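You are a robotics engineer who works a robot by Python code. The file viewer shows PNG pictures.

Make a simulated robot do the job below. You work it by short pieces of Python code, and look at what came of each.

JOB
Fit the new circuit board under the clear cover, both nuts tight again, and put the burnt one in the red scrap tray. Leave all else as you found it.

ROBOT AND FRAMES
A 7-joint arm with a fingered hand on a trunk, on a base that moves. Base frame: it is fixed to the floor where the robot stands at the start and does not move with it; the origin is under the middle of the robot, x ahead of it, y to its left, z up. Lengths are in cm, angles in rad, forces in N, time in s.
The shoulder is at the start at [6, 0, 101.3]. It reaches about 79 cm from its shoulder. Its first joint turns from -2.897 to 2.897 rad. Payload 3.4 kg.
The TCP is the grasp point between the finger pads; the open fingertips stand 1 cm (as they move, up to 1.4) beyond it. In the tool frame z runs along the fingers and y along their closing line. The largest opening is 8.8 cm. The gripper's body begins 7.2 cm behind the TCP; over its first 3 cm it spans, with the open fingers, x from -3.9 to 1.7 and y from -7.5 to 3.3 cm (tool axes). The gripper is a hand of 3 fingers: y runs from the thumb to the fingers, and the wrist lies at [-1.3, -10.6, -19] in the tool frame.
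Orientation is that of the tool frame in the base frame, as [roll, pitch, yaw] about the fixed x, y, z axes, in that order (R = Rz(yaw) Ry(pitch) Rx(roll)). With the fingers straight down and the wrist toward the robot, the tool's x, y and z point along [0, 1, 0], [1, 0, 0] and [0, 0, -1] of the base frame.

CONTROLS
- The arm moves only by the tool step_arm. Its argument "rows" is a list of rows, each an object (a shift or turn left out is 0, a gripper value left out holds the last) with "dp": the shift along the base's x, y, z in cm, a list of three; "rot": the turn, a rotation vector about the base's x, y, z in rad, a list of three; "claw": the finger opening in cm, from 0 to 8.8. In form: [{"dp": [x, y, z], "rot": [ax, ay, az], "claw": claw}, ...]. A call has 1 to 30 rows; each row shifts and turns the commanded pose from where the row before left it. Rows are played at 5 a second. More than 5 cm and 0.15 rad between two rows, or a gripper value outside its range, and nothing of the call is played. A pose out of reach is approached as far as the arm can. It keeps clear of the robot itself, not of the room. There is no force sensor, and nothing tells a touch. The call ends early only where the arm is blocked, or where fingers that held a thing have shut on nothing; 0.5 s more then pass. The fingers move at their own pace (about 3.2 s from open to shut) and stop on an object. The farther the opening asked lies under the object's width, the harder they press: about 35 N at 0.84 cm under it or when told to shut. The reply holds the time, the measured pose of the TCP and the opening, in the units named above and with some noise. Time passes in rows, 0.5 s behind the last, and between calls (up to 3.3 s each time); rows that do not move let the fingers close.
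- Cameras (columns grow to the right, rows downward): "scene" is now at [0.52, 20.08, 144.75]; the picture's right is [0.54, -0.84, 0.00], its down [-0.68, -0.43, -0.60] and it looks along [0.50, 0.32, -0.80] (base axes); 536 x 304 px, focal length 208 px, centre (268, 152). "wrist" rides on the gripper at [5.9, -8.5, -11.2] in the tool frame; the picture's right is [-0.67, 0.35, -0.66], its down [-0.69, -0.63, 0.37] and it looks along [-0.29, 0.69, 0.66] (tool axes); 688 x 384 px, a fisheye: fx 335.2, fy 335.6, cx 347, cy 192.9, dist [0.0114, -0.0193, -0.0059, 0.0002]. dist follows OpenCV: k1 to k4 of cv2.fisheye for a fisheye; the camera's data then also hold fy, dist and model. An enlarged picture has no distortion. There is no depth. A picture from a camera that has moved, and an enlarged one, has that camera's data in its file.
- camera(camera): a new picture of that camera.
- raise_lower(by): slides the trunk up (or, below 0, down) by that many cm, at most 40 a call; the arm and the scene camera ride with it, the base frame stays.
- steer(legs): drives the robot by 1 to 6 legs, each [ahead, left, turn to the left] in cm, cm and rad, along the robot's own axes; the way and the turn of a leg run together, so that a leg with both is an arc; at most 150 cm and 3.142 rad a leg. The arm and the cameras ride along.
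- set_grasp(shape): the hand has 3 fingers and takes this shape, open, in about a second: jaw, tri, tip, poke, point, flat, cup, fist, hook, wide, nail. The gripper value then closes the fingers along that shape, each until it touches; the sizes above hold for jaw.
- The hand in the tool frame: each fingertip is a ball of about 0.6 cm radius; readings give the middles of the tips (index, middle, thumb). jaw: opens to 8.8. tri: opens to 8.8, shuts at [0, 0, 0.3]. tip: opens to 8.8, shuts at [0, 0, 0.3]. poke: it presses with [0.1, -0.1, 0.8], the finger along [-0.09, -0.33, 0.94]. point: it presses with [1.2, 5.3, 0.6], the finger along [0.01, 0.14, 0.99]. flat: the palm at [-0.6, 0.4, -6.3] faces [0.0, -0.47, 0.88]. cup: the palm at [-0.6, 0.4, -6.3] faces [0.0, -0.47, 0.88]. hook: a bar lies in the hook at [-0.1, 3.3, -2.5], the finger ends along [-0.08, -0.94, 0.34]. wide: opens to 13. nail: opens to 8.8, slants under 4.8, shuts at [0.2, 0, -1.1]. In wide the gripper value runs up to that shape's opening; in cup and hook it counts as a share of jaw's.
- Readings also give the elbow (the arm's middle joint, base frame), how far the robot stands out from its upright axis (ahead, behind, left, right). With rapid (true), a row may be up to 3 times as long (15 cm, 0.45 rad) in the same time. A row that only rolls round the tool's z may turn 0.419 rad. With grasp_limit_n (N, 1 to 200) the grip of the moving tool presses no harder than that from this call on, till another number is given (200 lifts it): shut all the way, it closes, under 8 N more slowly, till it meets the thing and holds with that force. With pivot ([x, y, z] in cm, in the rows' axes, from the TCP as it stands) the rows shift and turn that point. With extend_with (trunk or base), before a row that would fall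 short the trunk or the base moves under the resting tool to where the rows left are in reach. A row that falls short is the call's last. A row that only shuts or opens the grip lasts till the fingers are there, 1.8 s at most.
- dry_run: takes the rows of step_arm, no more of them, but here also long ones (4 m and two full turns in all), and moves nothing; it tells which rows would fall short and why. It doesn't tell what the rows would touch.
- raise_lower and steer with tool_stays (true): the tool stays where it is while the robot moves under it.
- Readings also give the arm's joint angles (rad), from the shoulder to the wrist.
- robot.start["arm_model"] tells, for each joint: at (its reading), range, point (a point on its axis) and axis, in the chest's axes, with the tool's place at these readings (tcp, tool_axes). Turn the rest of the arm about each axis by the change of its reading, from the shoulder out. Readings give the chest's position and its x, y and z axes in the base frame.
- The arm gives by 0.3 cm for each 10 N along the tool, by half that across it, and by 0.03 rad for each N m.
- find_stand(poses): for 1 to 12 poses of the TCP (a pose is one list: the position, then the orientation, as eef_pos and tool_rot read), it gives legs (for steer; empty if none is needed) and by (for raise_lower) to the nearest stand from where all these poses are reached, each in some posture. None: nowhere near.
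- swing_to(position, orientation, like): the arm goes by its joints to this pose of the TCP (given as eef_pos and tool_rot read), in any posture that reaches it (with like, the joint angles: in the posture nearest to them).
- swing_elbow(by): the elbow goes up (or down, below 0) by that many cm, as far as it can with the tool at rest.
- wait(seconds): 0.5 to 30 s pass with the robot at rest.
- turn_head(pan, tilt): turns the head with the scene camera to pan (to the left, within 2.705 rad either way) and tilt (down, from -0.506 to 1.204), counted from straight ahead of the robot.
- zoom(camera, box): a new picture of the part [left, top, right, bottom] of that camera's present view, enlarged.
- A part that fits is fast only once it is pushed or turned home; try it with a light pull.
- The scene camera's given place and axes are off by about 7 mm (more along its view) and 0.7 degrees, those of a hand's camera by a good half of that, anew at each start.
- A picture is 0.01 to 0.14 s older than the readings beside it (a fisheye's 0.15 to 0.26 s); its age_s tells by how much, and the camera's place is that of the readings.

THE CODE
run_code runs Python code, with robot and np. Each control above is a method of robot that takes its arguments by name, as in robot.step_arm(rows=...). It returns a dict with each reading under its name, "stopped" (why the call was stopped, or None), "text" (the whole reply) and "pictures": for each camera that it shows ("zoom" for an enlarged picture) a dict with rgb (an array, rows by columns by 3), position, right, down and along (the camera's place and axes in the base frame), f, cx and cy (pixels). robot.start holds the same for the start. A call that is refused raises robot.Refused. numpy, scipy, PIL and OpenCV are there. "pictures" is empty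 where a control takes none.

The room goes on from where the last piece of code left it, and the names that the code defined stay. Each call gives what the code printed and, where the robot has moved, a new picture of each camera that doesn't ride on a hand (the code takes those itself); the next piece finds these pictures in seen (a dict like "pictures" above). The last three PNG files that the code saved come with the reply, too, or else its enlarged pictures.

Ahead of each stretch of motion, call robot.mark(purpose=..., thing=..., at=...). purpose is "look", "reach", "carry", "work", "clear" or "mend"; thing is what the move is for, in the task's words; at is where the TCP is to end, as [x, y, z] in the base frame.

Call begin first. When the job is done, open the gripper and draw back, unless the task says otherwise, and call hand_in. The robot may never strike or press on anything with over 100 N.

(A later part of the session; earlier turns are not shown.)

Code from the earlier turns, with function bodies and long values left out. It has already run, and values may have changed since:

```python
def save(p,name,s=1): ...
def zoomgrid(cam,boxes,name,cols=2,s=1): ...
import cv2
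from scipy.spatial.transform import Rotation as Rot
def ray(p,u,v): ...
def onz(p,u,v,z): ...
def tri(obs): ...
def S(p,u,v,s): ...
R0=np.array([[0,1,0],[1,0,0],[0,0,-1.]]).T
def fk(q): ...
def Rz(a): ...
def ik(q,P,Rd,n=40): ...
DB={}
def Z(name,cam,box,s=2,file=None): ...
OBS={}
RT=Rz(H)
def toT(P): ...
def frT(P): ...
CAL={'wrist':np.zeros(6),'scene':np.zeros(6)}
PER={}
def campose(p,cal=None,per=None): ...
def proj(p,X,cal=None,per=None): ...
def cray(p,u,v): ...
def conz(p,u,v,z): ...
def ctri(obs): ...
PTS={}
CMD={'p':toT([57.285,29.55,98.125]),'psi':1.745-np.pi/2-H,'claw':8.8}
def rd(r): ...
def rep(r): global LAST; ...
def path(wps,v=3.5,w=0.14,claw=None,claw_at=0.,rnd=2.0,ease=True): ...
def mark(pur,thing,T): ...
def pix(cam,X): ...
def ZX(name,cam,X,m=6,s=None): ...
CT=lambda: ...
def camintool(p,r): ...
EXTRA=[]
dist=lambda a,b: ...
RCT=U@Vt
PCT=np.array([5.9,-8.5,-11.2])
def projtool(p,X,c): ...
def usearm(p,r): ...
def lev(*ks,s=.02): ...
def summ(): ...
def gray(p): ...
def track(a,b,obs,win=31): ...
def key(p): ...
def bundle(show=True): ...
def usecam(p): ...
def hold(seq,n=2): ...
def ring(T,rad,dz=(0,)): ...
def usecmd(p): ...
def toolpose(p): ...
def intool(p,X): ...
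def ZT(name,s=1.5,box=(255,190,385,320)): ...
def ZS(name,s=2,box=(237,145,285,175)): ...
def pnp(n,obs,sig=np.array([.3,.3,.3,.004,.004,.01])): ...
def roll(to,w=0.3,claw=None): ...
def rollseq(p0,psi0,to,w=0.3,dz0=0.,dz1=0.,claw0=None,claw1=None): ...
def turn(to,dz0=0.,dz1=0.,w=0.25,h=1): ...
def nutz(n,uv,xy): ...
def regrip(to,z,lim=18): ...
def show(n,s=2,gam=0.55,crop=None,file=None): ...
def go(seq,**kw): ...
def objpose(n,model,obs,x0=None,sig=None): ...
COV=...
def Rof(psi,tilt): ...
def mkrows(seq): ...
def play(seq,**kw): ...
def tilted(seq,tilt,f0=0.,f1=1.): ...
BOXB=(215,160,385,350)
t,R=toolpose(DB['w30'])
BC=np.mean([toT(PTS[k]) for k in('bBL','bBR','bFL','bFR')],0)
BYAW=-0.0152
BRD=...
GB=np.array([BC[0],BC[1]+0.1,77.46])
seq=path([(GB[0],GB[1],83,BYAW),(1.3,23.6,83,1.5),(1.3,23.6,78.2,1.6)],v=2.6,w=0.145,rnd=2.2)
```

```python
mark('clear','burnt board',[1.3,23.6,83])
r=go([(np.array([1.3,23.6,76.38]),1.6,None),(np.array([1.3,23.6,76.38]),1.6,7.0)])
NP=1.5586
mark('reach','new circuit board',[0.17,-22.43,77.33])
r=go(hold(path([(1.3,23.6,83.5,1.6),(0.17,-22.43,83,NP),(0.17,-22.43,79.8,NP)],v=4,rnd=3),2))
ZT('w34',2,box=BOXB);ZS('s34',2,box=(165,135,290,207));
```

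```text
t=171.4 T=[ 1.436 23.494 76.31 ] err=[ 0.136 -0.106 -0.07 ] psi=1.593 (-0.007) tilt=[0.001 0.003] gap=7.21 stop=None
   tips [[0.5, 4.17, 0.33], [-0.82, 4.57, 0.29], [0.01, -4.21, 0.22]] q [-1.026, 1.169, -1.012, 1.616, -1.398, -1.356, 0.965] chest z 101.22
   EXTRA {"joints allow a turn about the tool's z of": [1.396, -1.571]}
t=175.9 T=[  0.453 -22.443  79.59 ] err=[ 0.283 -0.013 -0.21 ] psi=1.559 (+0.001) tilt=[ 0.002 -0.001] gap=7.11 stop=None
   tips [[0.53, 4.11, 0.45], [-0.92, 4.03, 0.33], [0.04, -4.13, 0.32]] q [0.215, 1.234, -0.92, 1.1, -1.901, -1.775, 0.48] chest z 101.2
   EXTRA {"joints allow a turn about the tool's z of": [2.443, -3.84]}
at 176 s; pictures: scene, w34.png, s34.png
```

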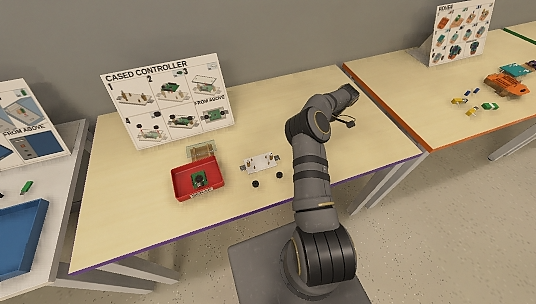

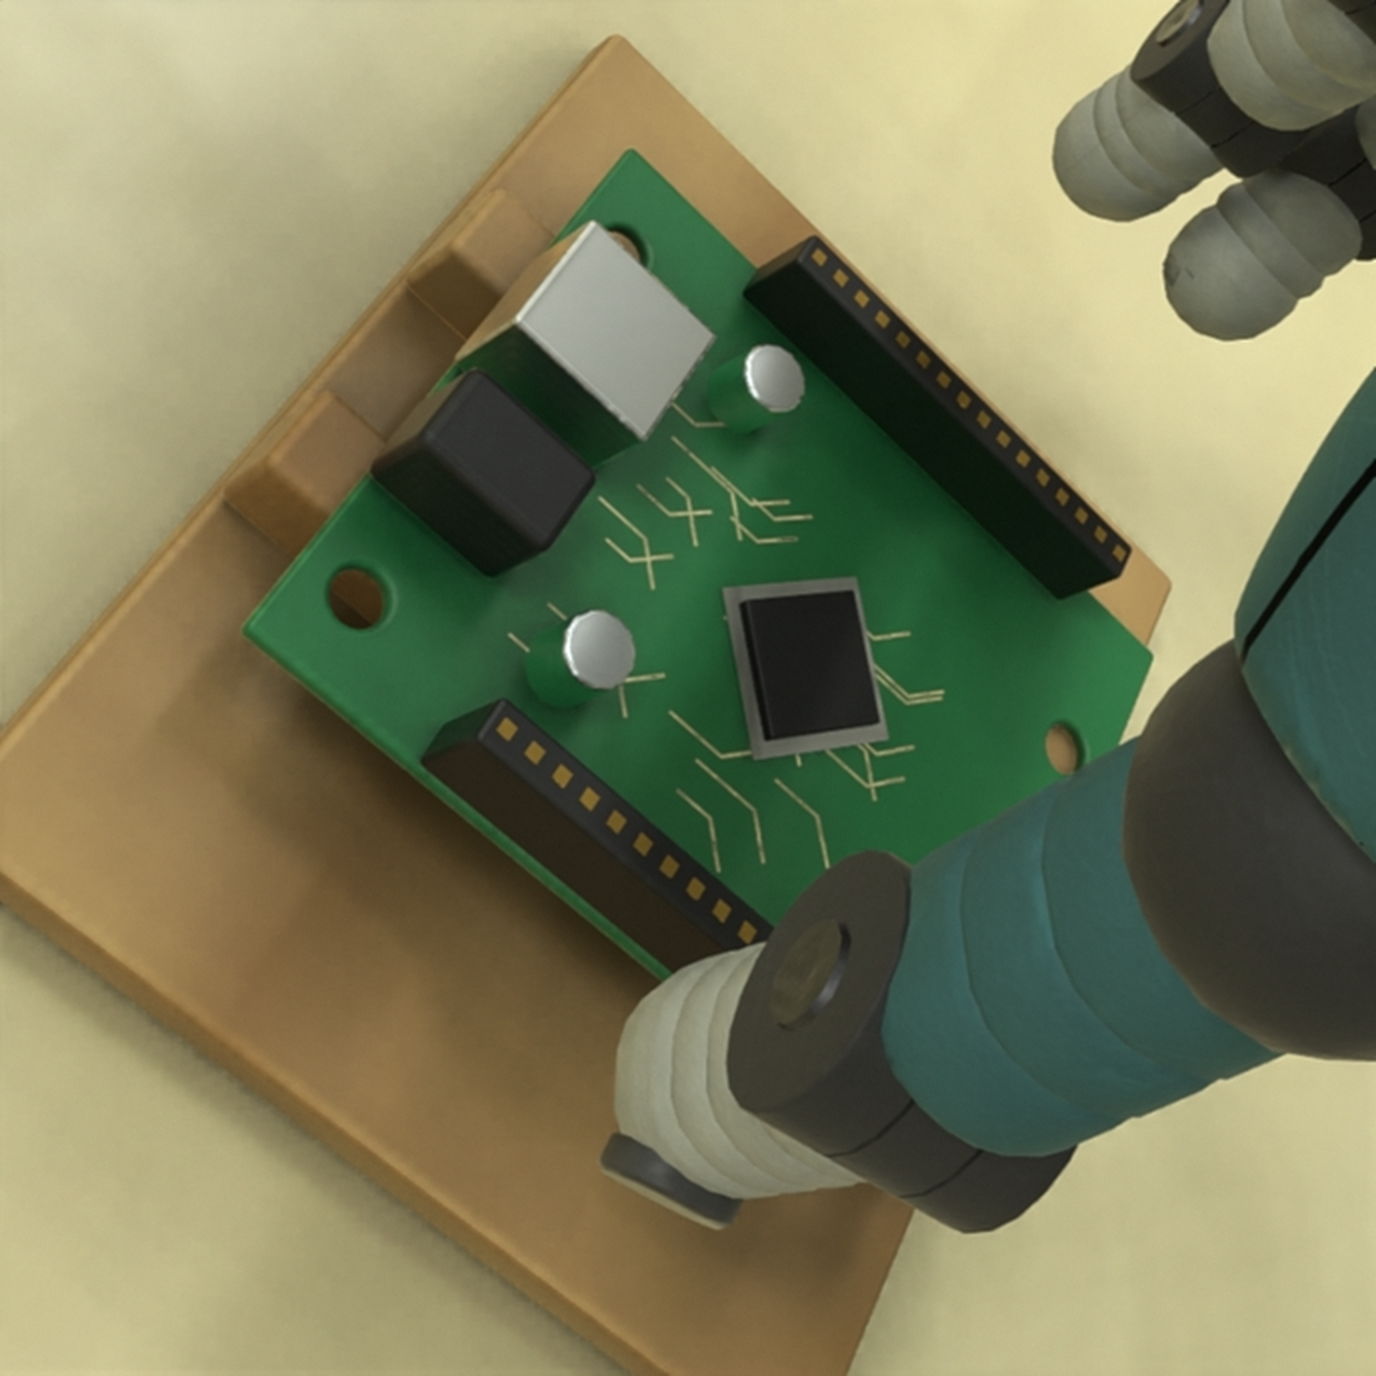

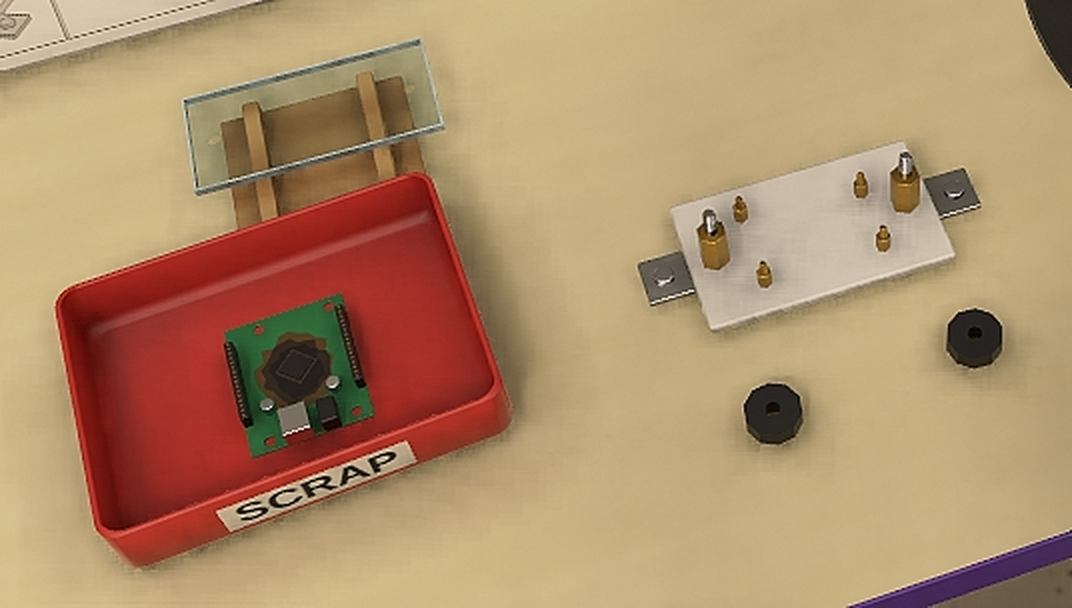

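```python
ob=dict(bBL=(631,149),bFL=(246,628),bBR=(1153,657),cap1=(776,379),cap2=(600,650),chip=(814,665),gB0=(819,257),gB15=(1119,553),gF0=(507,729),uFL=(515,321),uFR=(644,440),uBR=(716,338),uBL=(594,220))
x=objpose('w34',BRD,ob,x0=[0,0,-3,0,0,0],sig=[3,3,3,.006,.006,.5])
def inmodel(n,x,uv,z=0):
    p=DB[n];c=CAL['wrist'];o=PCT+RCT@c[:3];R=RCT@Rot.from_rotvec(c[3:]).as_matrix();d=R@np.array([(uv[0]/p['s']-p['cx'])/p['f'],(uv[1]/p['s']-p['cy'])/p['f'],1])
    Ri=Rot.from_rotvec(x[3:]).inv();o=Ri.apply(R0@o-x[:3]);d=Ri.apply(R0@d);return o+d*(z-o[2])/d[2]
print('holes',inmodel('w34',x,(362,596)),inmodel('w34',x,(1066,748)))
print('pins',[Rz(-BYAW)@(toT(PTS[k])-BC) for k in('pFL','pBR','pBL','pFR')])
NP2=CMD['psi']+x[5]
G=CMD['p']+Rz(CMD['psi'])@x[:3]+Rz(NP2)@np.array([0.06,0.1,0.62]);print(G,NP2)
assert np.linalg.norm(G-[0.17,-22.43,77.3])<0.45
mark('reach','new circuit board',G)
r=go(hold(path([(*G,NP2)],v=1.0)+[(G,NP2,4.0)],2),grasp_limit_n=12)
ZT('w35',1,box=BOXB);
```

```text
w34 pose (ahead,left,up) [ 0.058 -0.095 -3.064] rot [ 0.004  0.001 -0.002] sd [0.018 0.008 0.025 0.003 0.003 0.001] res [1.  0.7 0.4 1.6 0.6 1.8 1.2 1.5 1.6 1.5 1.5 2.5 1.4]
holes [-1.962  2.892  0.   ] [ 1.22  -2.899  0.   ]
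pins [array([-1.996,  2.904,  0.614]), array([ 1.19 , -2.899,  0.592]), array([1.789, 2.901, 0.616]), array([-1.997, -2.896,  0.603])]
[  0.167 -22.312  77.356] 1.5563877392985357
t=178.7 T=[  0.302 -22.498  77.1  ] err=[ 0.135 -0.186 -0.256] psi=1.551 (-0.005) tilt=[0.001 0.001] gap=4.77 stop=None
   tips [[0.52, 2.92, 0.34], [-0.91, 2.97, 0.33], [-0.01, -3.14, 0.35]] q [0.222, 1.276, -0.901, 1.101, -1.883, -1.735, 0.468] chest z 101.2
   EXTRA {"joints allow a turn about the tool's z of": [5.061, -3.84]}
at 179 s; pictures: scene, w35.png
```

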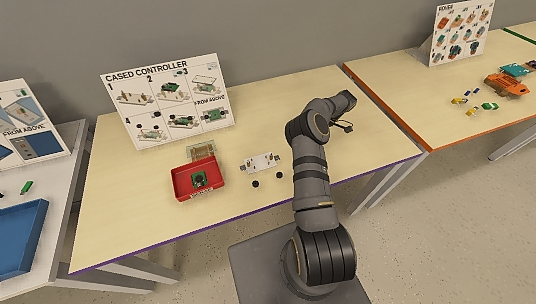

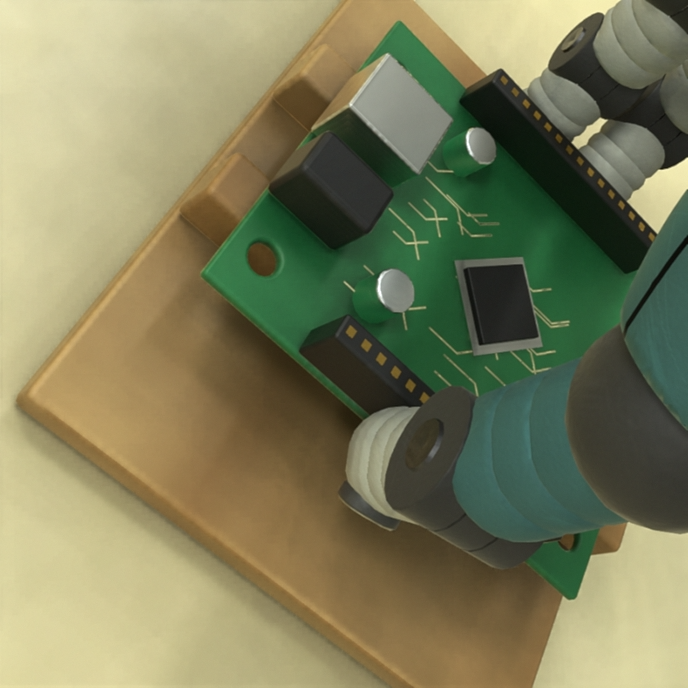

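```python
mark('carry','new circuit board',[GB[0],GB[1],77.4])
seq=path([(G[0],G[1],82.5,NP2),(GB[0]+0.03,GB[1],82.5,BYAW),(GB[0]+0.03,GB[1],79.8,BYAW)],v=2.4,w=0.14,rnd=1.8)
seq+=[(np.array([GB[0]+0.03,GB[1],z]),BYAW,None) for z in (79.3,78.9,78.7)]
r=go(hold(seq,2))
BOXD=(205,150,390,355)
ZT('w36',2,box=BOXD);
```

```text
t=183.2 T=[ 0.79  -0.473 78.52 ] err=[ 0.138 -0.135 -0.18 ] psi=-0.013 (+0.002) tilt=[-0.002 -0.004] gap=4.75 stop=None
   tips [[0.52, 2.92, 0.34], [-0.91, 2.97, 0.33], [-0.01, -3.14, 0.35]] q [-0.99, 0.75, -1.082, 2.311, -1.018, -0.559, 1.407] chest z 101.19
   EXTRA {"joints allow a turn about the tool's z of": [3.491, -5.934]}
at 183 s; pictures: scene, w36.png
```

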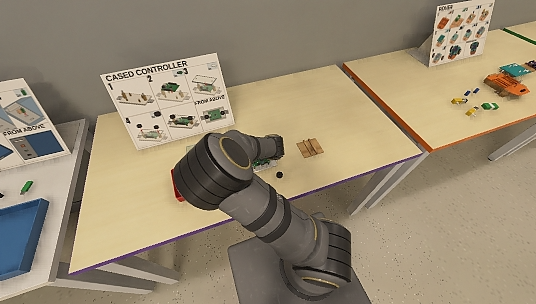

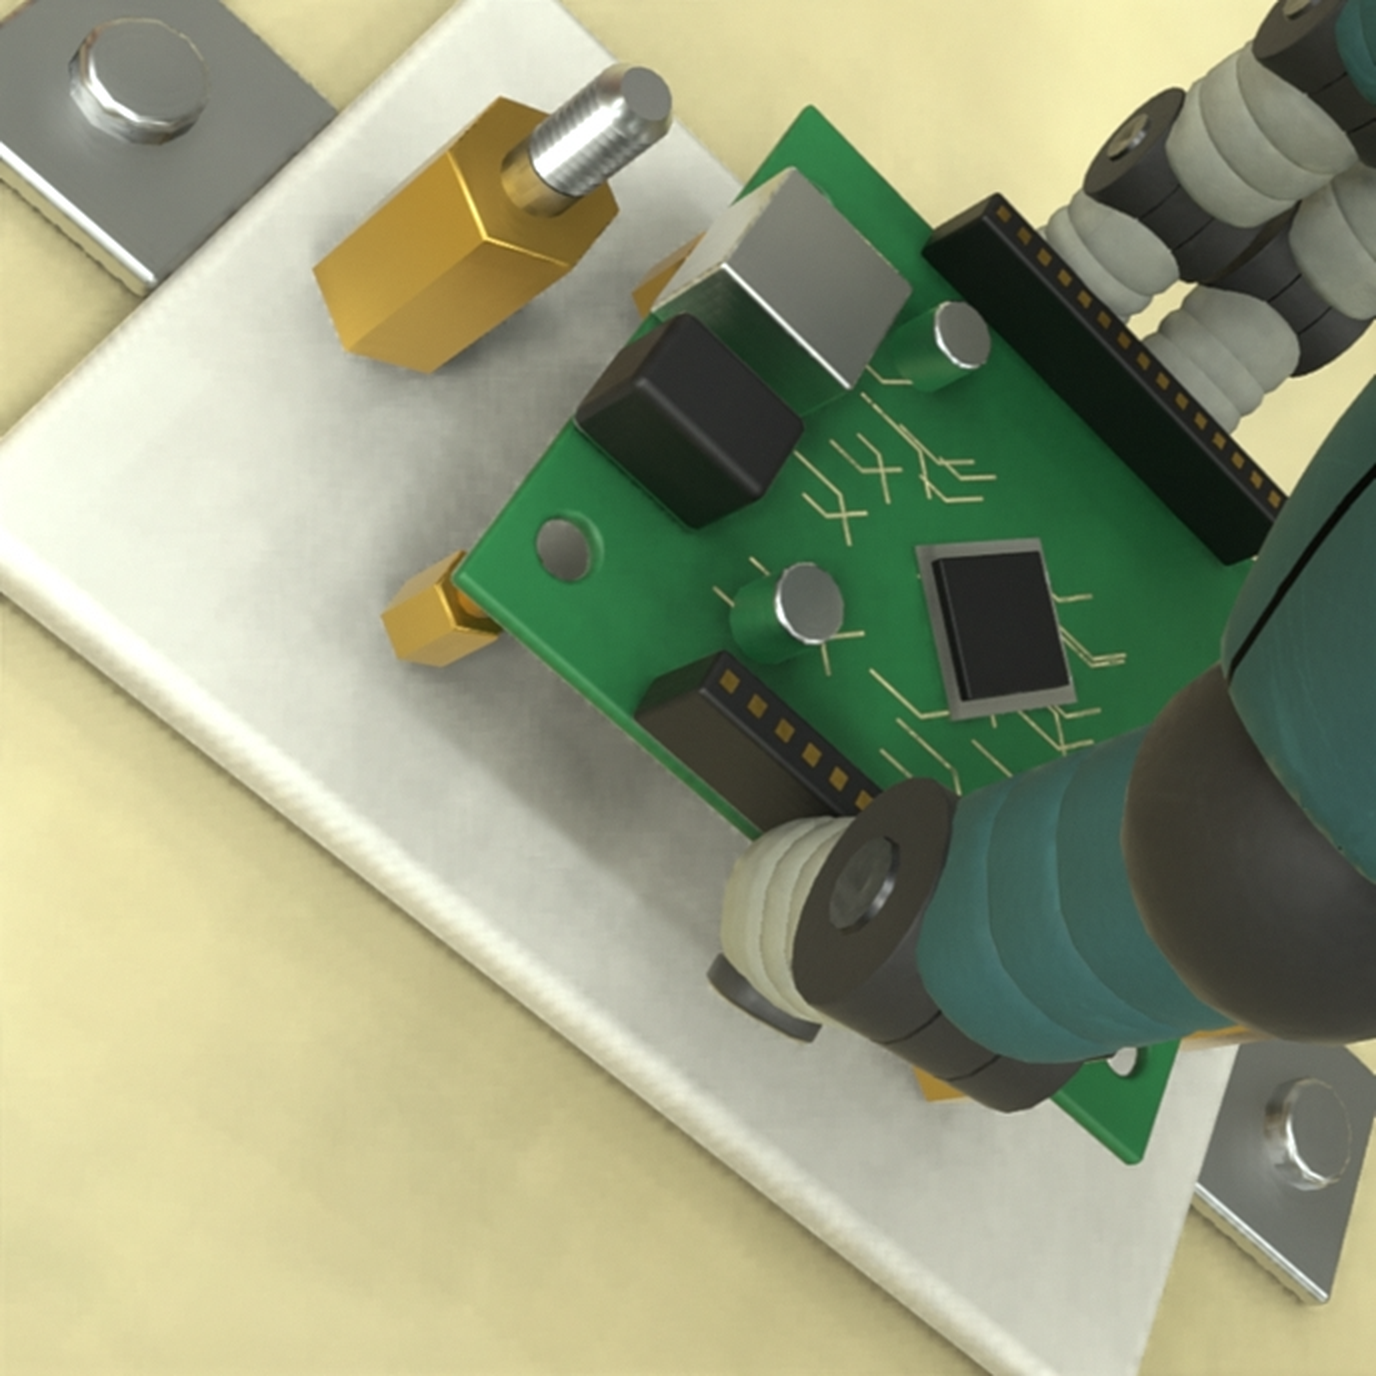

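```python
pnp('w36',dict(sL=(647,95),hxA=(486,239),hxB=(454,151),hxC=(572,267),hxD=(620,209),hxE=(501,96),eRF=(1329,1300)))
ob36=dict(bBL=(809,105),bFL=(456,575),bFR=(1140,1162),cap1=(962,335),cap2=(810,603),chip=(1007,622),gB0=(1004,213),gF0=(729,681),uFL=(722,263),uFR=(850,390),uBR=(912,290),uBL=(792,167))
x=objpose('w36',BRD,ob36)
def world(n,x,pts):
    t,R=toolpose(DB[n]);Rw=RT.T@R@R0.T
    return np.array([toT(t)+Rw@(Rot.from_rotvec(x[3:]).apply(q)+x[:3]) for q in pts]),(Rot.from_matrix(Rw)*Rot.from_rotvec(x[3:])).as_rotvec()
PINS=np.array([toT(PTS[k]) for k in('pFL','pBR','pBL','pFR')]);HOLES=np.array([Rz(-BYAW)@(q-BC) for q in PINS])+[0.03,-0.005,0];HOLES[:,2]=0
Wd,rv=world('w36',x,HOLES);print(PINS-Wd,rv);print(inmodel('w36',x,(570,546)),HOLES[0])
```

```text
w36 res {'sL': 1.6, 'hxA': 0.7, 'hxB': 3.2, 'hxC': 1.2, 'hxD': 0.4, 'hxE': 2.0, 'eRF': 0.5} 
  true TCP [ 0.57  -0.213 78.71 ] minus cmd [-0.082  0.125  0.01 ] psi -0.0108 tilt [-0.002 -0.001]
w36 pose (ahead,left,up) [-0.127 -0.154 -0.62 ] rot [0.011 0.006 0.   ] sd [0.014 0.008 0.015 0.003 0.003 0.002] res [0.4 1.4 0.7 1.1 0.6 1.  1.  1.  2.  2.5 3.1 0.7]
[[ 0.165 -0.057 -0.786]
 [ 0.138 -0.073 -0.723]
 [ 0.165 -0.076 -0.754]
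 [ 0.138 -0.057 -0.738]] [ 0.01   0.008 -0.01 ]
[-1.964  2.886  0.   ] [-1.966  2.899  0.   ]
at 183 s; pictures: none, as the robot has not moved
```

```python
ex={'w30':dict(hbA=(166,366),hbB=(134,286),hbC=(257,388)),'w25':dict(hbA=(415,435),hbB=(393,382),hbC=(474,451)),'w1c':dict(hbA=(464,526),hbB=(450,481),hbC=(525,546)),'w27':dict(hbA=(341,481))}
for k in('hbA','hbB','hbC'):
    zs=[nutz(n,o[k],toT(PTS['hx'+k[2]])[:2]) for n,o in ex.items() if k in o];print(k,np.array(zs).round(2).tolist(),toT(PTS['hx'+k[2]]))
    PTS[k]=frT(zs[0])
pnp('w32',dict(sL=(591,47),hxA=(414,207),hxB=(379,110),hxC=(511,237),hxD=(564,172),hxE=(432,49),eRF=(1353,1350),hbA=(268,328),hbB=(229,241),hbC=(359,351)))
x32=np.array([-0.064,-0.101,-0.581,-0.002,0.01,0.003]);Wd,rv=world('w32',x32,HOLES);print((PINS-Wd).mean(0),rv)
pnp('w36',dict(sL=(647,95),hxA=(486,239),hxB=(454,151),hxC=(572,267),hxD=(620,209),hxE=(501,96),eRF=(1329,1300),hbA=(346,350),hbB=(312,271),hbC=(430,373)))
Wd,rv=world('w36',x,HOLES);print((PINS-Wd).mean(0),rv)
```

```text
hbA [[0.02, 4.28, 75.68], [0.02, 4.29, 75.72], [0.01, 4.29, 75.7], [0.01, 4.22, 75.68]] [ 0.018  4.271 77.99 ]
hbB [[0.36, 4.85, 75.68], [0.36, 4.86, 75.7], [0.36, 4.86, 75.73]] [ 0.363  4.852 77.992]
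hbC [[0.33, 3.66, 75.74], [0.33, 3.67, 75.71], [0.33, 3.67, 75.73]] [ 0.33   3.671 77.99 ]
w32 res {'sL': 0.5, 'hxA': 2.4, 'hxB': 3.2, 'hxC': 0.7, 'hxD': 0.6, 'hxE': 1.3, 'eRF': 0.1, 'hbA': 3.2, 'hbB': 2.0, 'hbC': 0.5} 
  true TCP [ 0.673 -0.261 78.8  ] minus cmd [ 0.051  0.077 -0.1  ] psi -0.0218 tilt [0.002 0.002]
[-0.016 -0.074 -0.879] [-0.     0.008 -0.019]
w36 res {'sL': 2.0, 'hxA': 0.2, 'hxB': 3.8, 'hxC': 1.6, 'hxD': 0.2, 'hxE': 1.4, 'eRF': 0.2, 'hbA': 1.5, 'hbB': 2.1, 'hbC': 0.6} 
  true TCP [ 0.588 -0.217 78.685] minus cmd [-0.064  0.122 -0.015] psi -0.0132 tilt [-0.    -0.003]
[ 0.133 -0.062 -0.725] [ 0.008  0.006 -0.013]
at 183 s; pictures: none, as the robot has not moved
```

```python
base36=dict(sL=(647,95),hxA=(486,239),hxB=(454,151),hxC=(572,267),hxD=(620,209),hxE=(501,96),eRF=(1329,1300),hbA=(346,350),hbB=(312,271),hbC=(430,373))
def trackg(a,b,obs,guess=None,win=21):
    ks=list(obs);P=(np.array([obs[k] for k in ks],np.float32)/DB[a]['s']-.5)[:,None]
    Q0_=P.copy() if guess is None else (np.array(guess,np.float32)/DB[b]['s']-.5)[:,None].astype(np.float32)
    Q,st,er=cv2.calcOpticalFlowPyrLK(gray(DB[a]),gray(DB[b]),P,Q0_,winSize=(win,win),maxLevel=1,flags=cv2.OPTFLOW_USE_INITIAL_FLOW)
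    Q=(Q[:,0]+.5)*DB[b]['s'];return {k:tuple(np.round(q,1).tolist()) for k,q,s in zip(ks,Q.astype(float),st) if s}
def retrack(a,b,obs):
    PER[key(DB[b])]=PER[key(DB[a])].copy();g=proj(DB[b],np.array([PTS[k] for k in obs]));o=trackg(a,b,obs,g);pnp(b,o);return o
tg=CMD['p']+[0.13,-0.05,-0.42]
r=go(hold([(tg+[0,0,0.2],CMD['psi'],None),(tg,CMD['psi'],None)],2))
ZT('w37',1,box=BOXD)
base37=retrack('w36','w37',base36);ob37=trackg('w36','w37',ob36);x=objpose('w37',BRD,ob37)
Wd,rv=world('w37',x,HOLES);print((PINS-Wd).mean(0),rv)
```

```text
t=184.3 T=[ 0.951 -0.369 78.18 ] err=[ 0.169  0.019 -0.1  ] psi=-0.021 (-0.006) tilt=[-0.002 -0.003] gap=4.75 stop=None
   tips [[0.52, 2.92, 0.34], [-0.91, 2.97, 0.33], [-0.01, -3.14, 0.35]] q [-0.979, 0.768, -1.066, 2.302, -0.997, -0.559, 1.405] chest z 101.19
   EXTRA {"joints allow a turn about the tool's z of": [3.491, -5.934]}
w37 res {'sL': 3.6, 'hxA': 4.8, 'hxB': 6.0, 'hxC': 4.5, 'hxD': 4.6, 'hxE': 6.1, 'eRF': 4.9, 'hbA': 37.4, 'hbB': 1.5, 'hbC': 9.6} 
  true TCP [ 0.967 -0.434 78.101] minus cmd [ 0.185 -0.046 -0.179] psi -0.0239 tilt [-0.011 -0.019]
w37 pose (ahead,left,up) [-1.072  0.056  0.3  ] rot [0.158 0.066 0.108] sd [0.024 0.015 0.026 0.005 0.005 0.003] res [ 10.9  57.6  40.2  12.9 266.3   4.8  69.2  28.9  30.9  17.7  14.9]
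[ 0.69  -0.064 -1.084] [0.14  0.075 0.083]
at 184 s; pictures: scene, w37.png
```

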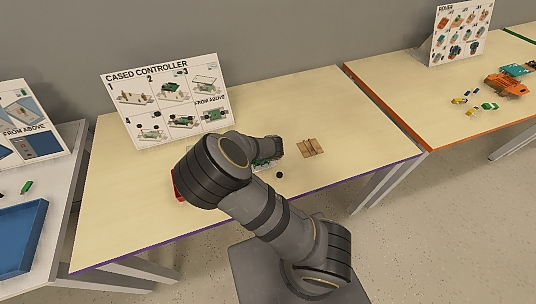

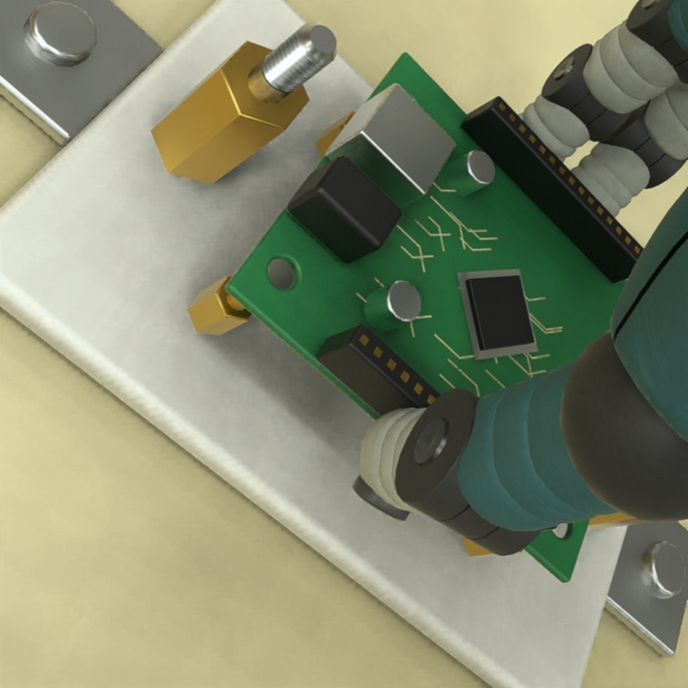

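```python
def trackg(a,b,obs,guess=None,h=12,sr=30,thr=0.75):
    A=cv2.copyMakeBorder(DB[a]['rgb'].astype('float32'),60,60,60,60,cv2.BORDER_REPLICATE);B=cv2.copyMakeBorder(DB[b]['rgb'].astype('float32'),60,60,60,60,cv2.BORDER_REPLICATE);out={}
    for i,(k,uv) in enumerate(obs.items()):
        p=np.array(uv)/DB[a]['s']-.5+60;g=p if guess is None else np.array(guess[i])/DB[b]['s']-.5+60
        if g.min()<62 or g.max()>746: continue
        T=cv2.getRectSubPix(A,(2*h+1,2*h+1),tuple(map(float,p)));W=cv2.getRectSubPix(B,(2*(h+sr)+1,)*2,tuple(map(float,g)))
        M=cv2.matchTemplate(W,T,cv2.TM_CCOEFF_NORMED);_,mx,_,(u,v)=cv2.minMaxLoc(M)
        if mx<thr or min(u,v)<1 or max(u,v)>=2*sr: continue
        f=lambda l,c,r:0.5*(l-r)/(l-2*c+r)
        q=g+[u-sr+f(*M[v,u-1:u+2]),v-sr+f(*M[v-1:v+2,u])]
        out[k]=tuple(np.round((q-60+.5)*DB[b]['s'],1).tolist())
    return out
base37=retrack('w36','w37',base36);ob37=trackg('w36','w37',ob36,sr=8);x=objpose('w37',BRD,ob37)
Wd,rv=world('w37',x,HOLES);print((PINS-Wd).mean(0),rv);print(base37)
```

```text
w37 res {'sL': 0.9, 'hxA': 0.2, 'hxB': 2.1, 'hxC': 1.3, 'hxD': 0.1, 'hxE': 0.9, 'eRF': 0.1, 'hbA': 1.0, 'hbB': 1.1, 'hbC': 1.0} 
  true TCP [ 0.811 -0.339 78.288] minus cmd [0.029 0.05  0.008] psi -0.0209 tilt [-0.    -0.003]
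w37 pose (ahead,left,up) [-0.139 -0.142 -0.609] rot [ 0.013  0.005 -0.001] sd [0.028 0.016 0.031 0.007 0.006 0.003] res [0.2 1.7 0.8 0.7 0.5 0.4 1.1 1.1 1.5 1.4 0.7]
[-0.076  0.045 -0.338] [ 0.01   0.005 -0.022]
{'sL': (323.4, 39.1), 'hxA': (240.3, 114.7), 'hxB': (223.6, 68.9), 'hxC': (285.5, 128.7), 'hxD': (309.6, 99.0), 'hxE': (247.5, 40.8), 'eRF': (674.6, 654.8), 'hbA': (168.6, 172.4), 'hbB': (150.6, 131.7), 'hbC': (211.3, 184.3)}
at 184 s; pictures: none, as the robot has not moved
```

```python
p0=CMD['p'].copy();ps=CMD['psi']+0.003
r=go(hold([(p0+[-0.05,0.03,-0.1],ps,None),(p0+[-0.05,0.03,-0.3],ps,None),(p0+[-0.05,0.03,-0.5],ps,None)],2))
ZT('w38',1,box=BOXD)
base38=retrack('w36','w38',base36);x=objpose('w38',BRD,trackg('w36','w38',ob36,sr=20))
Wd,rv=world('w38',x,HOLES);print((PINS-Wd).mean(0),rv)
```

```text
t=185.4 T=[ 0.873 -0.406 77.64 ] err=[ 0.141 -0.048 -0.14 ] psi=-0.021 (-0.009) tilt=[-0.002 -0.002] gap=4.75 stop=None
   tips [[0.52, 2.92, 0.34], [-0.91, 2.97, 0.33], [-0.01, -3.14, 0.35]] q [-0.974, 0.789, -1.056, 2.304, -0.965, -0.572, 1.388] chest z 101.19
   EXTRA {"joints allow a turn about the tool's z of": [3.491, -5.934]}
w38 res {'sL': 0.8, 'hxA': 0.3, 'hxB': 1.7, 'hxC': 1.7, 'hxD': 0.4, 'hxE': 0.9, 'hbA': 1.1, 'hbB': 1.5, 'hbC': 0.3} 
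  true TCP [ 0.68  -0.312 77.745] minus cmd [-0.052  0.047 -0.035] psi -0.0237 tilt [-0.001 -0.002]
w38 pose (ahead,left,up) [-0.108 -0.162 -0.637] rot [-0.     0.006  0.005] sd [0.028 0.016 0.031 0.007 0.006 0.003] res [0.4 1.9 0.2 0.8 0.6 0.5 1.3 1.2 0.7 1.2 0.9]
[0.024 0.038 0.233] [-0.002  0.007 -0.019]
at 185 s; pictures: scene, w38.png
```

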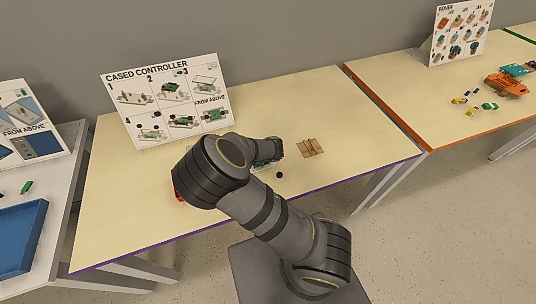

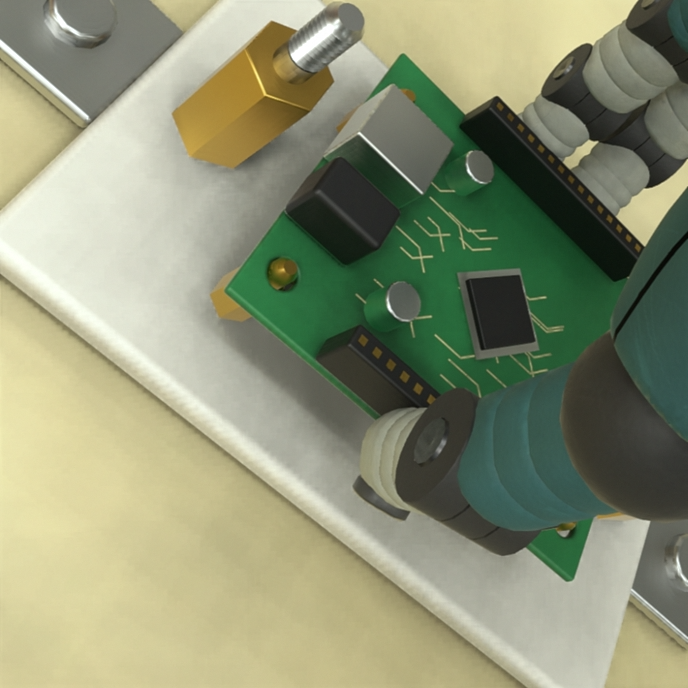

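```python
p0=CMD['p'].copy()
mark('work','new circuit board',p0+[0,0,-0.55])
r=go(hold([(p0+[0.01,0.02,-0.2],ps,None),(p0+[0.01,0.02,-0.4],ps,None),(p0+[0.01,0.02,-0.56],ps,None)],1))
ZT('w39',1,box=BOXD)
retrack('w36','w39',base36);x=objpose('w39',BRD,trackg('w36','w39',ob36,sr=20))
Wd,rv=world('w39',x,HOLES);d=(PINS-Wd).mean(0);print(d,rv)
assert d[2]>0.52
mark('clear','new circuit board',[p0[0],p0[1],83])
r=go([(p0+[0.01,0.02,-0.45],ps,None),(p0+[0.01,0.02,-0.45],ps,7.6)])
ZT('w40',1,box=BOXD);
```

```text
t=186.3 T=[ 0.858 -0.434 77.22 ] err=[ 0.116 -0.096  0.   ] psi=-0.020 (-0.008) tilt=[-0.002 -0.004] gap=4.75 stop=None
   tips [[0.52, 2.92, 0.34], [-0.91, 2.97, 0.33], [-0.07, -3.24, 0.2]] q [-0.963, 0.808, -1.044, 2.297, -0.944, -0.581, 1.377] chest z 101.2
   EXTRA {"joints allow a turn about the tool's z of": [3.491, -5.934]}
w39 res {'hxA': 2.9, 'hxB': 1.3, 'hxC': 13.7, 'hxD': 3.5, 'hxE': 3.4, 'hbA': 1.0, 'hbB': 1.1, 'hbC': 2.0} 
  true TCP [ 0.734 -0.279 77.198] minus cmd [-0.008  0.059 -0.022] psi -0.0354 tilt [ 0.003 -0.002]
w39 pose (ahead,left,up) [-0.12  -0.149 -0.591] rot [ 0.004  0.    -0.001] sd [0.03  0.016 0.033 0.007 0.007 0.004] res [0.3 0.2 0.6 0.2 0.8 0.4 0.9 1.1 1.3 0.3]
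[-0.018 -0.013  0.736] [ 0.002 -0.003 -0.037]
t=187.8 T=[ 0.879 -0.428 77.19 ] err=[ 0.138 -0.089 -0.14 ] psi=-0.020 (-0.008) tilt=[-0.002 -0.002] gap=7.55 stop=None
   tips [[0.54, 4.44, 0.3], [-0.91, 4.44, 0.43], [0.01, -4.56, 0.23]] q [-0.963, 0.806, -1.042, 2.297, -0.946, -0.579, 1.379] chest z 101.19
   EXTRA {"joints allow a turn about the tool's z of": [3.491, -5.934]}
at 188 s; pictures: scene, w39.png, w40.png
```

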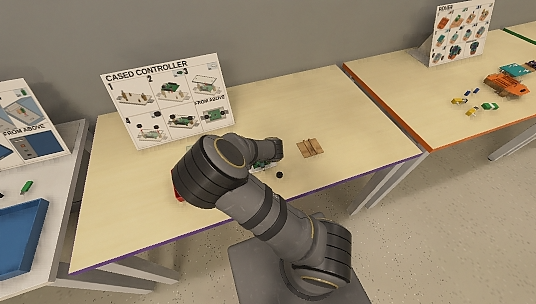

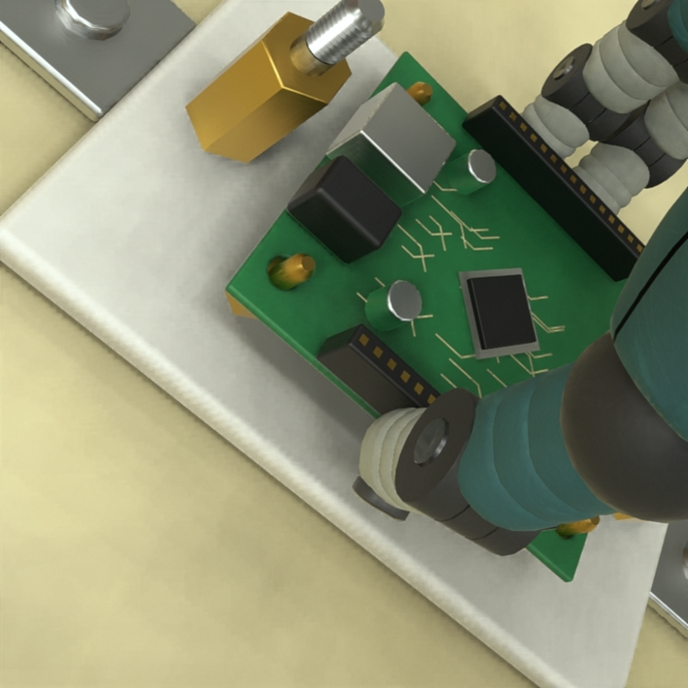

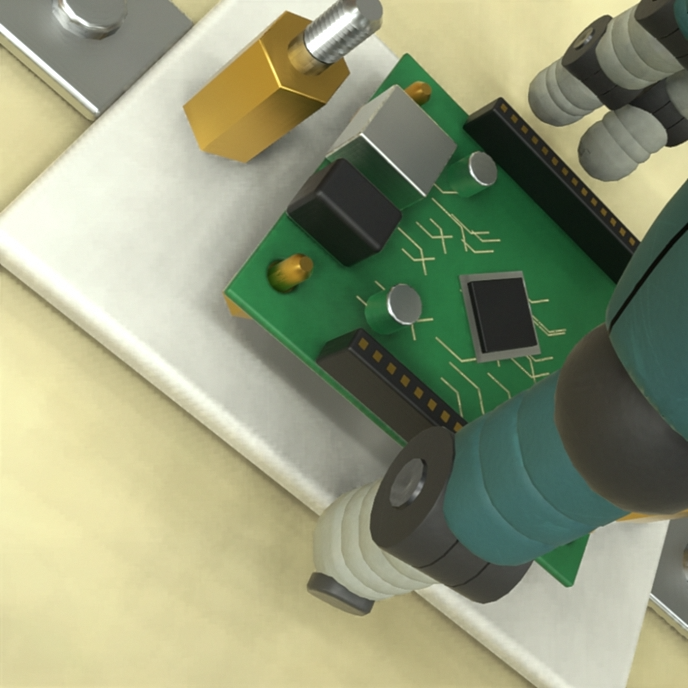

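```python
mark('reach','clear cover',[14.9,20.33,77.1])
p0=CMD['p'].copy()
seq=path([(p0[0],p0[1],83,ps),(14.9,20.33,83,-0.015),(14.9,20.33,78.6,-0.015)],v=3,rnd=2.5)+[(np.array([14.9,20.33,78.1]),-0.015,None)]
r=go(hold(seq,2))
BOXE=(175,105,425,384)
ZT('w41',2,box=BOXE);
```

```text
t=191.9 T=[15.104 20.09  77.92 ] err=[ 0.204 -0.24  -0.18 ] psi=-0.020 (-0.005) tilt=[-0.004 -0.002] gap=7.58 stop=None
   tips [[0.54, 4.44, 0.3], [-0.89, 4.32, 0.26], [0.01, -4.56, 0.23]] q [-1.068, 1.222, -1.04, 1.414, -1.89, -0.508, 2.909] chest z 101.16
   EXTRA {"joints allow a turn about the tool's z of": [0.0, -1.571]}
at 192 s; pictures: scene, w41.png
```

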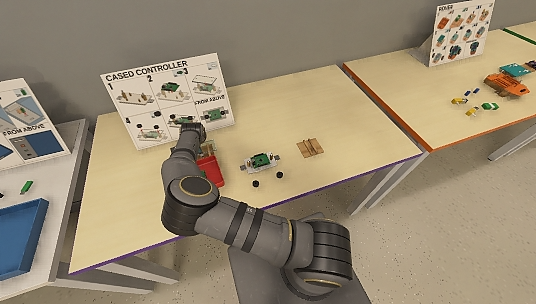

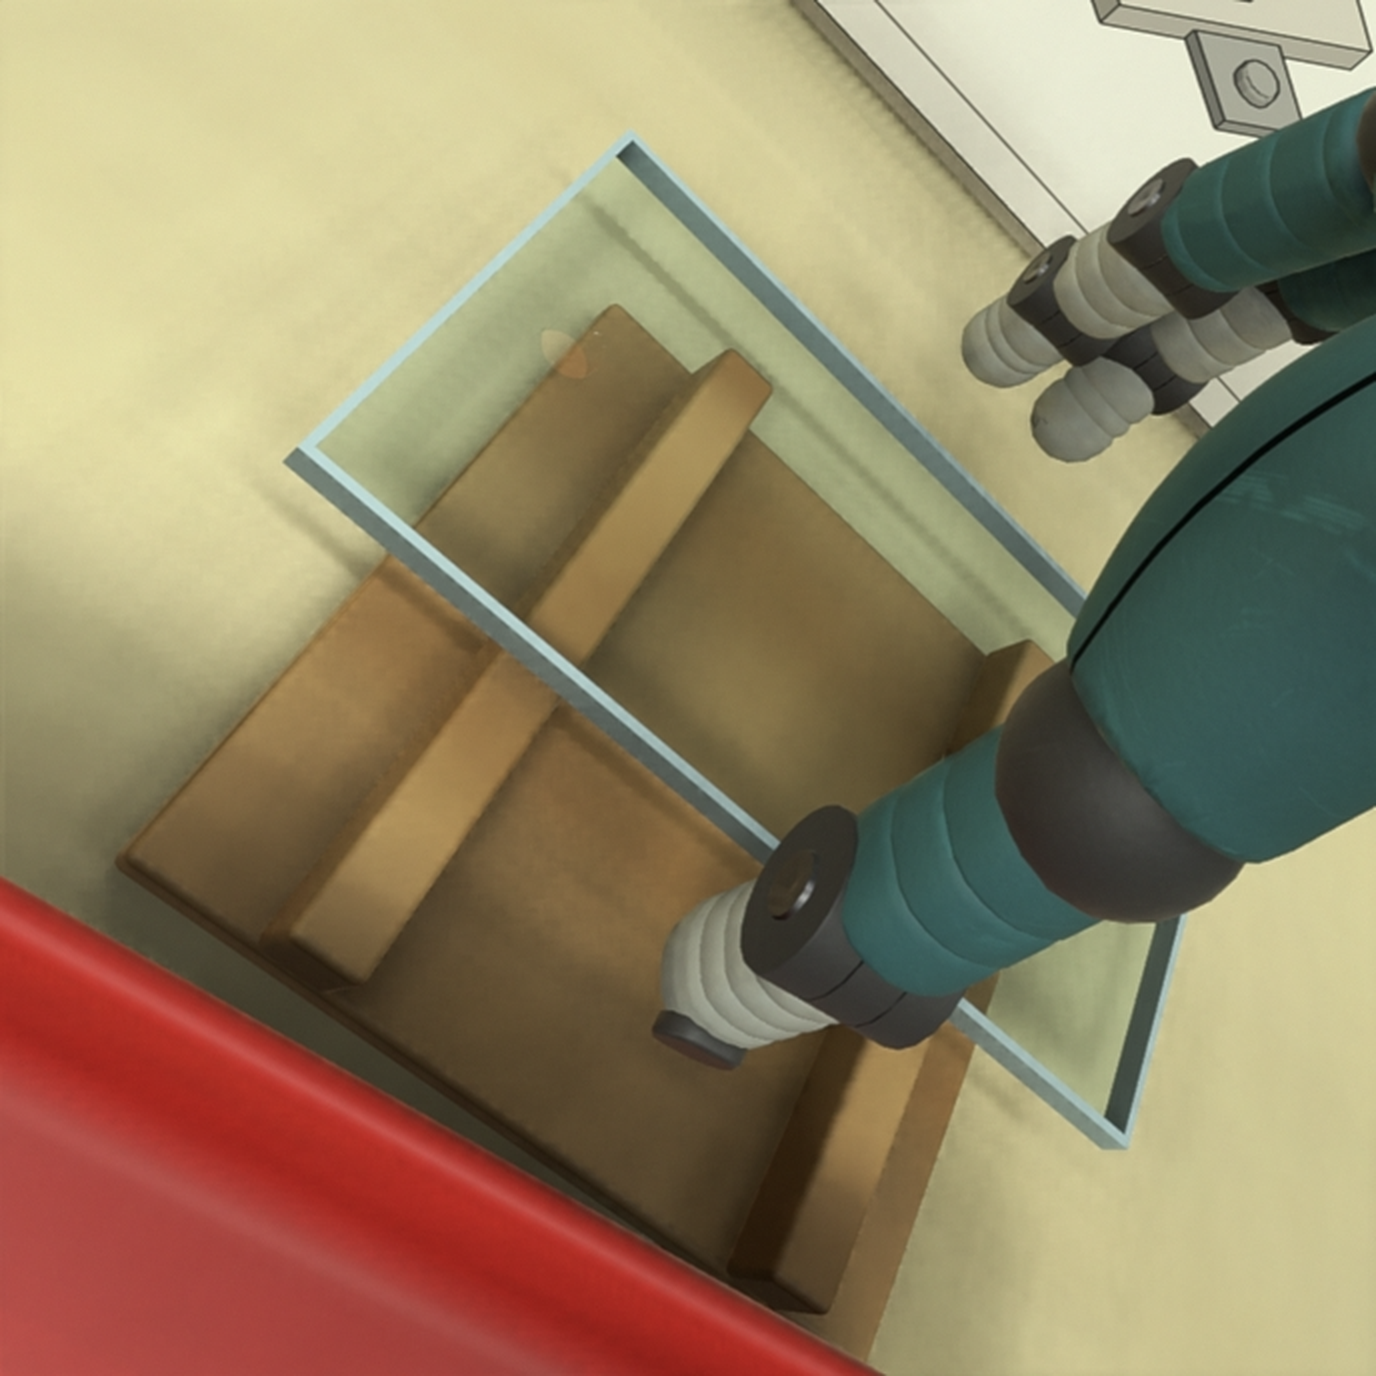

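```python
COV['hL']=(0,4.693,-.2)
ob41=dict(cBL=(632,130),cFL=(301,446),cFR=(1129,1148),hL=(564,354))
x=objpose('w41',COV,ob41,x0=[0,0,-1,0.002,-0.004,0],sig=[3,3,3,.004,.004,.5])
objpose('w26',COV,dict(cBL=(647,23),cFL=(290,361),cFR=(1197,1149)),x0=[0,0,0,0.002,-0.004,0],sig=[3,3,3,.004,.004,.5]);
```

```text
w41 pose (ahead,left,up) [ 0.026 -0.084 -1.048] rot [ 0.001 -0.003 -0.002] sd [0.016 0.009 0.023 0.003 0.003 0.002] res [0.7 1.1 0.4 2.2]
w26 pose (ahead,left,up) [-0.002 -0.023  0.132] rot [ 0.004 -0.006 -0.001] sd [0.015 0.009 0.02  0.003 0.003 0.002] res [0.9 0.6 0.4]
at 192 s; pictures: none, as the robot has not moved
```

```python
G=CMD['p']+[0.06,0,-0.92];ps=CMD['psi']
r=go(hold(path([(*G,ps)],v=0.45,claw=6.9),1))
ZT('w42',1,box=BOXE)
def objtrack(a,b,model,obs,xg,sr=14,**kw):
    g=projtool(DB[b],(Rot.from_rotvec(xg[3:]).apply(np.array([model[k] for k in obs],float))+xg[:3])@R0,CAL['wrist'])[0]
    o=trackg(a,b,obs,g,sr=sr,thr=0.6);print(o);return objpose(b,model,o,x0=xg,**kw)
c41={k:ob41[k] for k in('cBL','cFL','cFR')}
x=objtrack('w41','w42',COV,c41,np.array([0,-0.08,-0.12,.002,-.004,0]),sig=[3,3,3,.004,.004,.5])
if abs(x[2]+0.12)<0.07:
    r=go(hold([(G,ps,4.7)],3),grasp_limit_n=8)
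    ZT('w43',2,box=BOXE)
```

```text
t=193.3 T=[15.153 20.315 77.06 ] err=[ 0.193 -0.015 -0.12 ] psi=-0.020 (-0.005) tilt=[-0.002 -0.002] gap=6.82 stop=None
   tips [[0.52, 4.03, 0.25], [-0.87, 3.91, 0.28], [-0.11, -3.98, 0.24]] q [-1.058, 1.239, -1.028, 1.403, -1.88, -0.494, 2.906] chest z 101.16
   EXTRA {"joints allow a turn about the tool's z of": [0.0, -1.571]}
{'cBL': (337.4, 44.1), 'cFL': (172.6, 200.0), 'cFR': (593.6, 566.1)}
w42 pose (ahead,left,up) [ 0.193 -0.082 -0.229] rot [ 0.002 -0.004 -0.003] sd [0.03  0.02  0.042 0.004 0.004 0.004] res [0.3 0.2 0.2]
at 193 s; pictures: scene, w42.png
```

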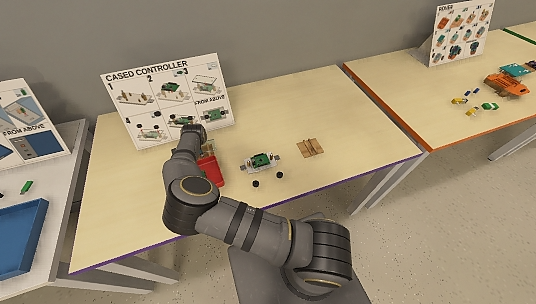

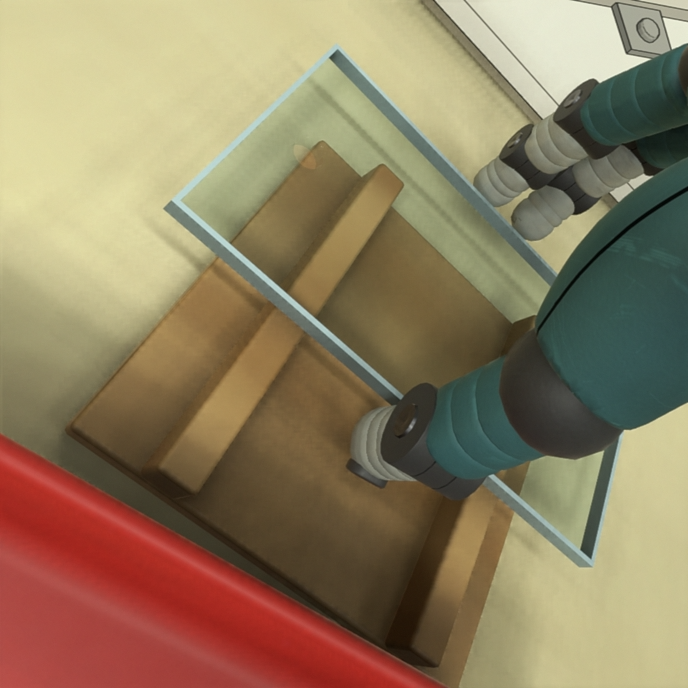

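```python
G=CMD['p']+[0.15,0,-0.13]
r=go(hold([(G,ps,None)],1))
ZT('w42',1,box=BOXE)
x=objtrack('w41','w42',COV,c41,np.array([0,-0.08,-0.12,.002,-.004,0]),sig=[3,3,3,.004,.004,.5])
if abs(x[2]+0.11)<0.08:
    r=go(hold([(G,ps,4.7)],4),grasp_limit_n=8)
    ZT('w43',2,box=BOXE);x=objtrack('w41','w43',COV,c41,x)
```

```text
t=193.8 T=[15.235 20.26  76.95 ] err=[ 0.125 -0.07  -0.1  ] psi=-0.020 (-0.005) tilt=[-0.004 -0.002] gap=6.84 stop=None
   tips [[0.46, 4.05, 0.32], [-0.87, 3.91, 0.28], [-0.02, -4.18, 0.33]] q [-1.051, 1.244, -1.025, 1.395, -1.878, -0.494, 2.906] chest z 101.16
   EXTRA {"joints allow a turn about the tool's z of": [0.0, -1.571]}
{'cBL': (337.0, 42.6), 'cFL': (170.8, 199.5), 'cFR': (594.4, 568.1)}
w42 pose (ahead,left,up) [ 0.137 -0.055 -0.161] rot [ 0.002 -0.004 -0.003] sd [0.03  0.019 0.042 0.004 0.004 0.004] res [0.1 0.1 0.1]
t=195.5 T=[15.231 20.24  76.95 ] err=[ 0.121 -0.09  -0.1  ] psi=-0.020 (-0.005) tilt=[-0.002 -0.002] gap=5.42 stop=None
   tips [[0.52, 3.17, 0.38], [-0.92, 3.3, 0.3], [0.02, -3.38, 0.34]] q [-1.051, 1.244, -1.025, 1.396, -1.878, -0.494, 2.904] chest z 101.16
   EXTRA {"joints allow a turn about the tool's z of": [0.0, -1.571]}
{'cBL': (670.8, 86.9), 'cFL': (327.8, 398.5), 'cFR': (1185.8, 1158.6)}
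w43 pose (ahead,left,up) [-0.074 -0.011 -0.073] rot [ 0.001  0.001 -0.016] sd [0.024 0.01  0.024 0.007 0.008 0.004] res [0. 0. 0.]
at 196 s; pictures: scene, w42.png, w43.png
```

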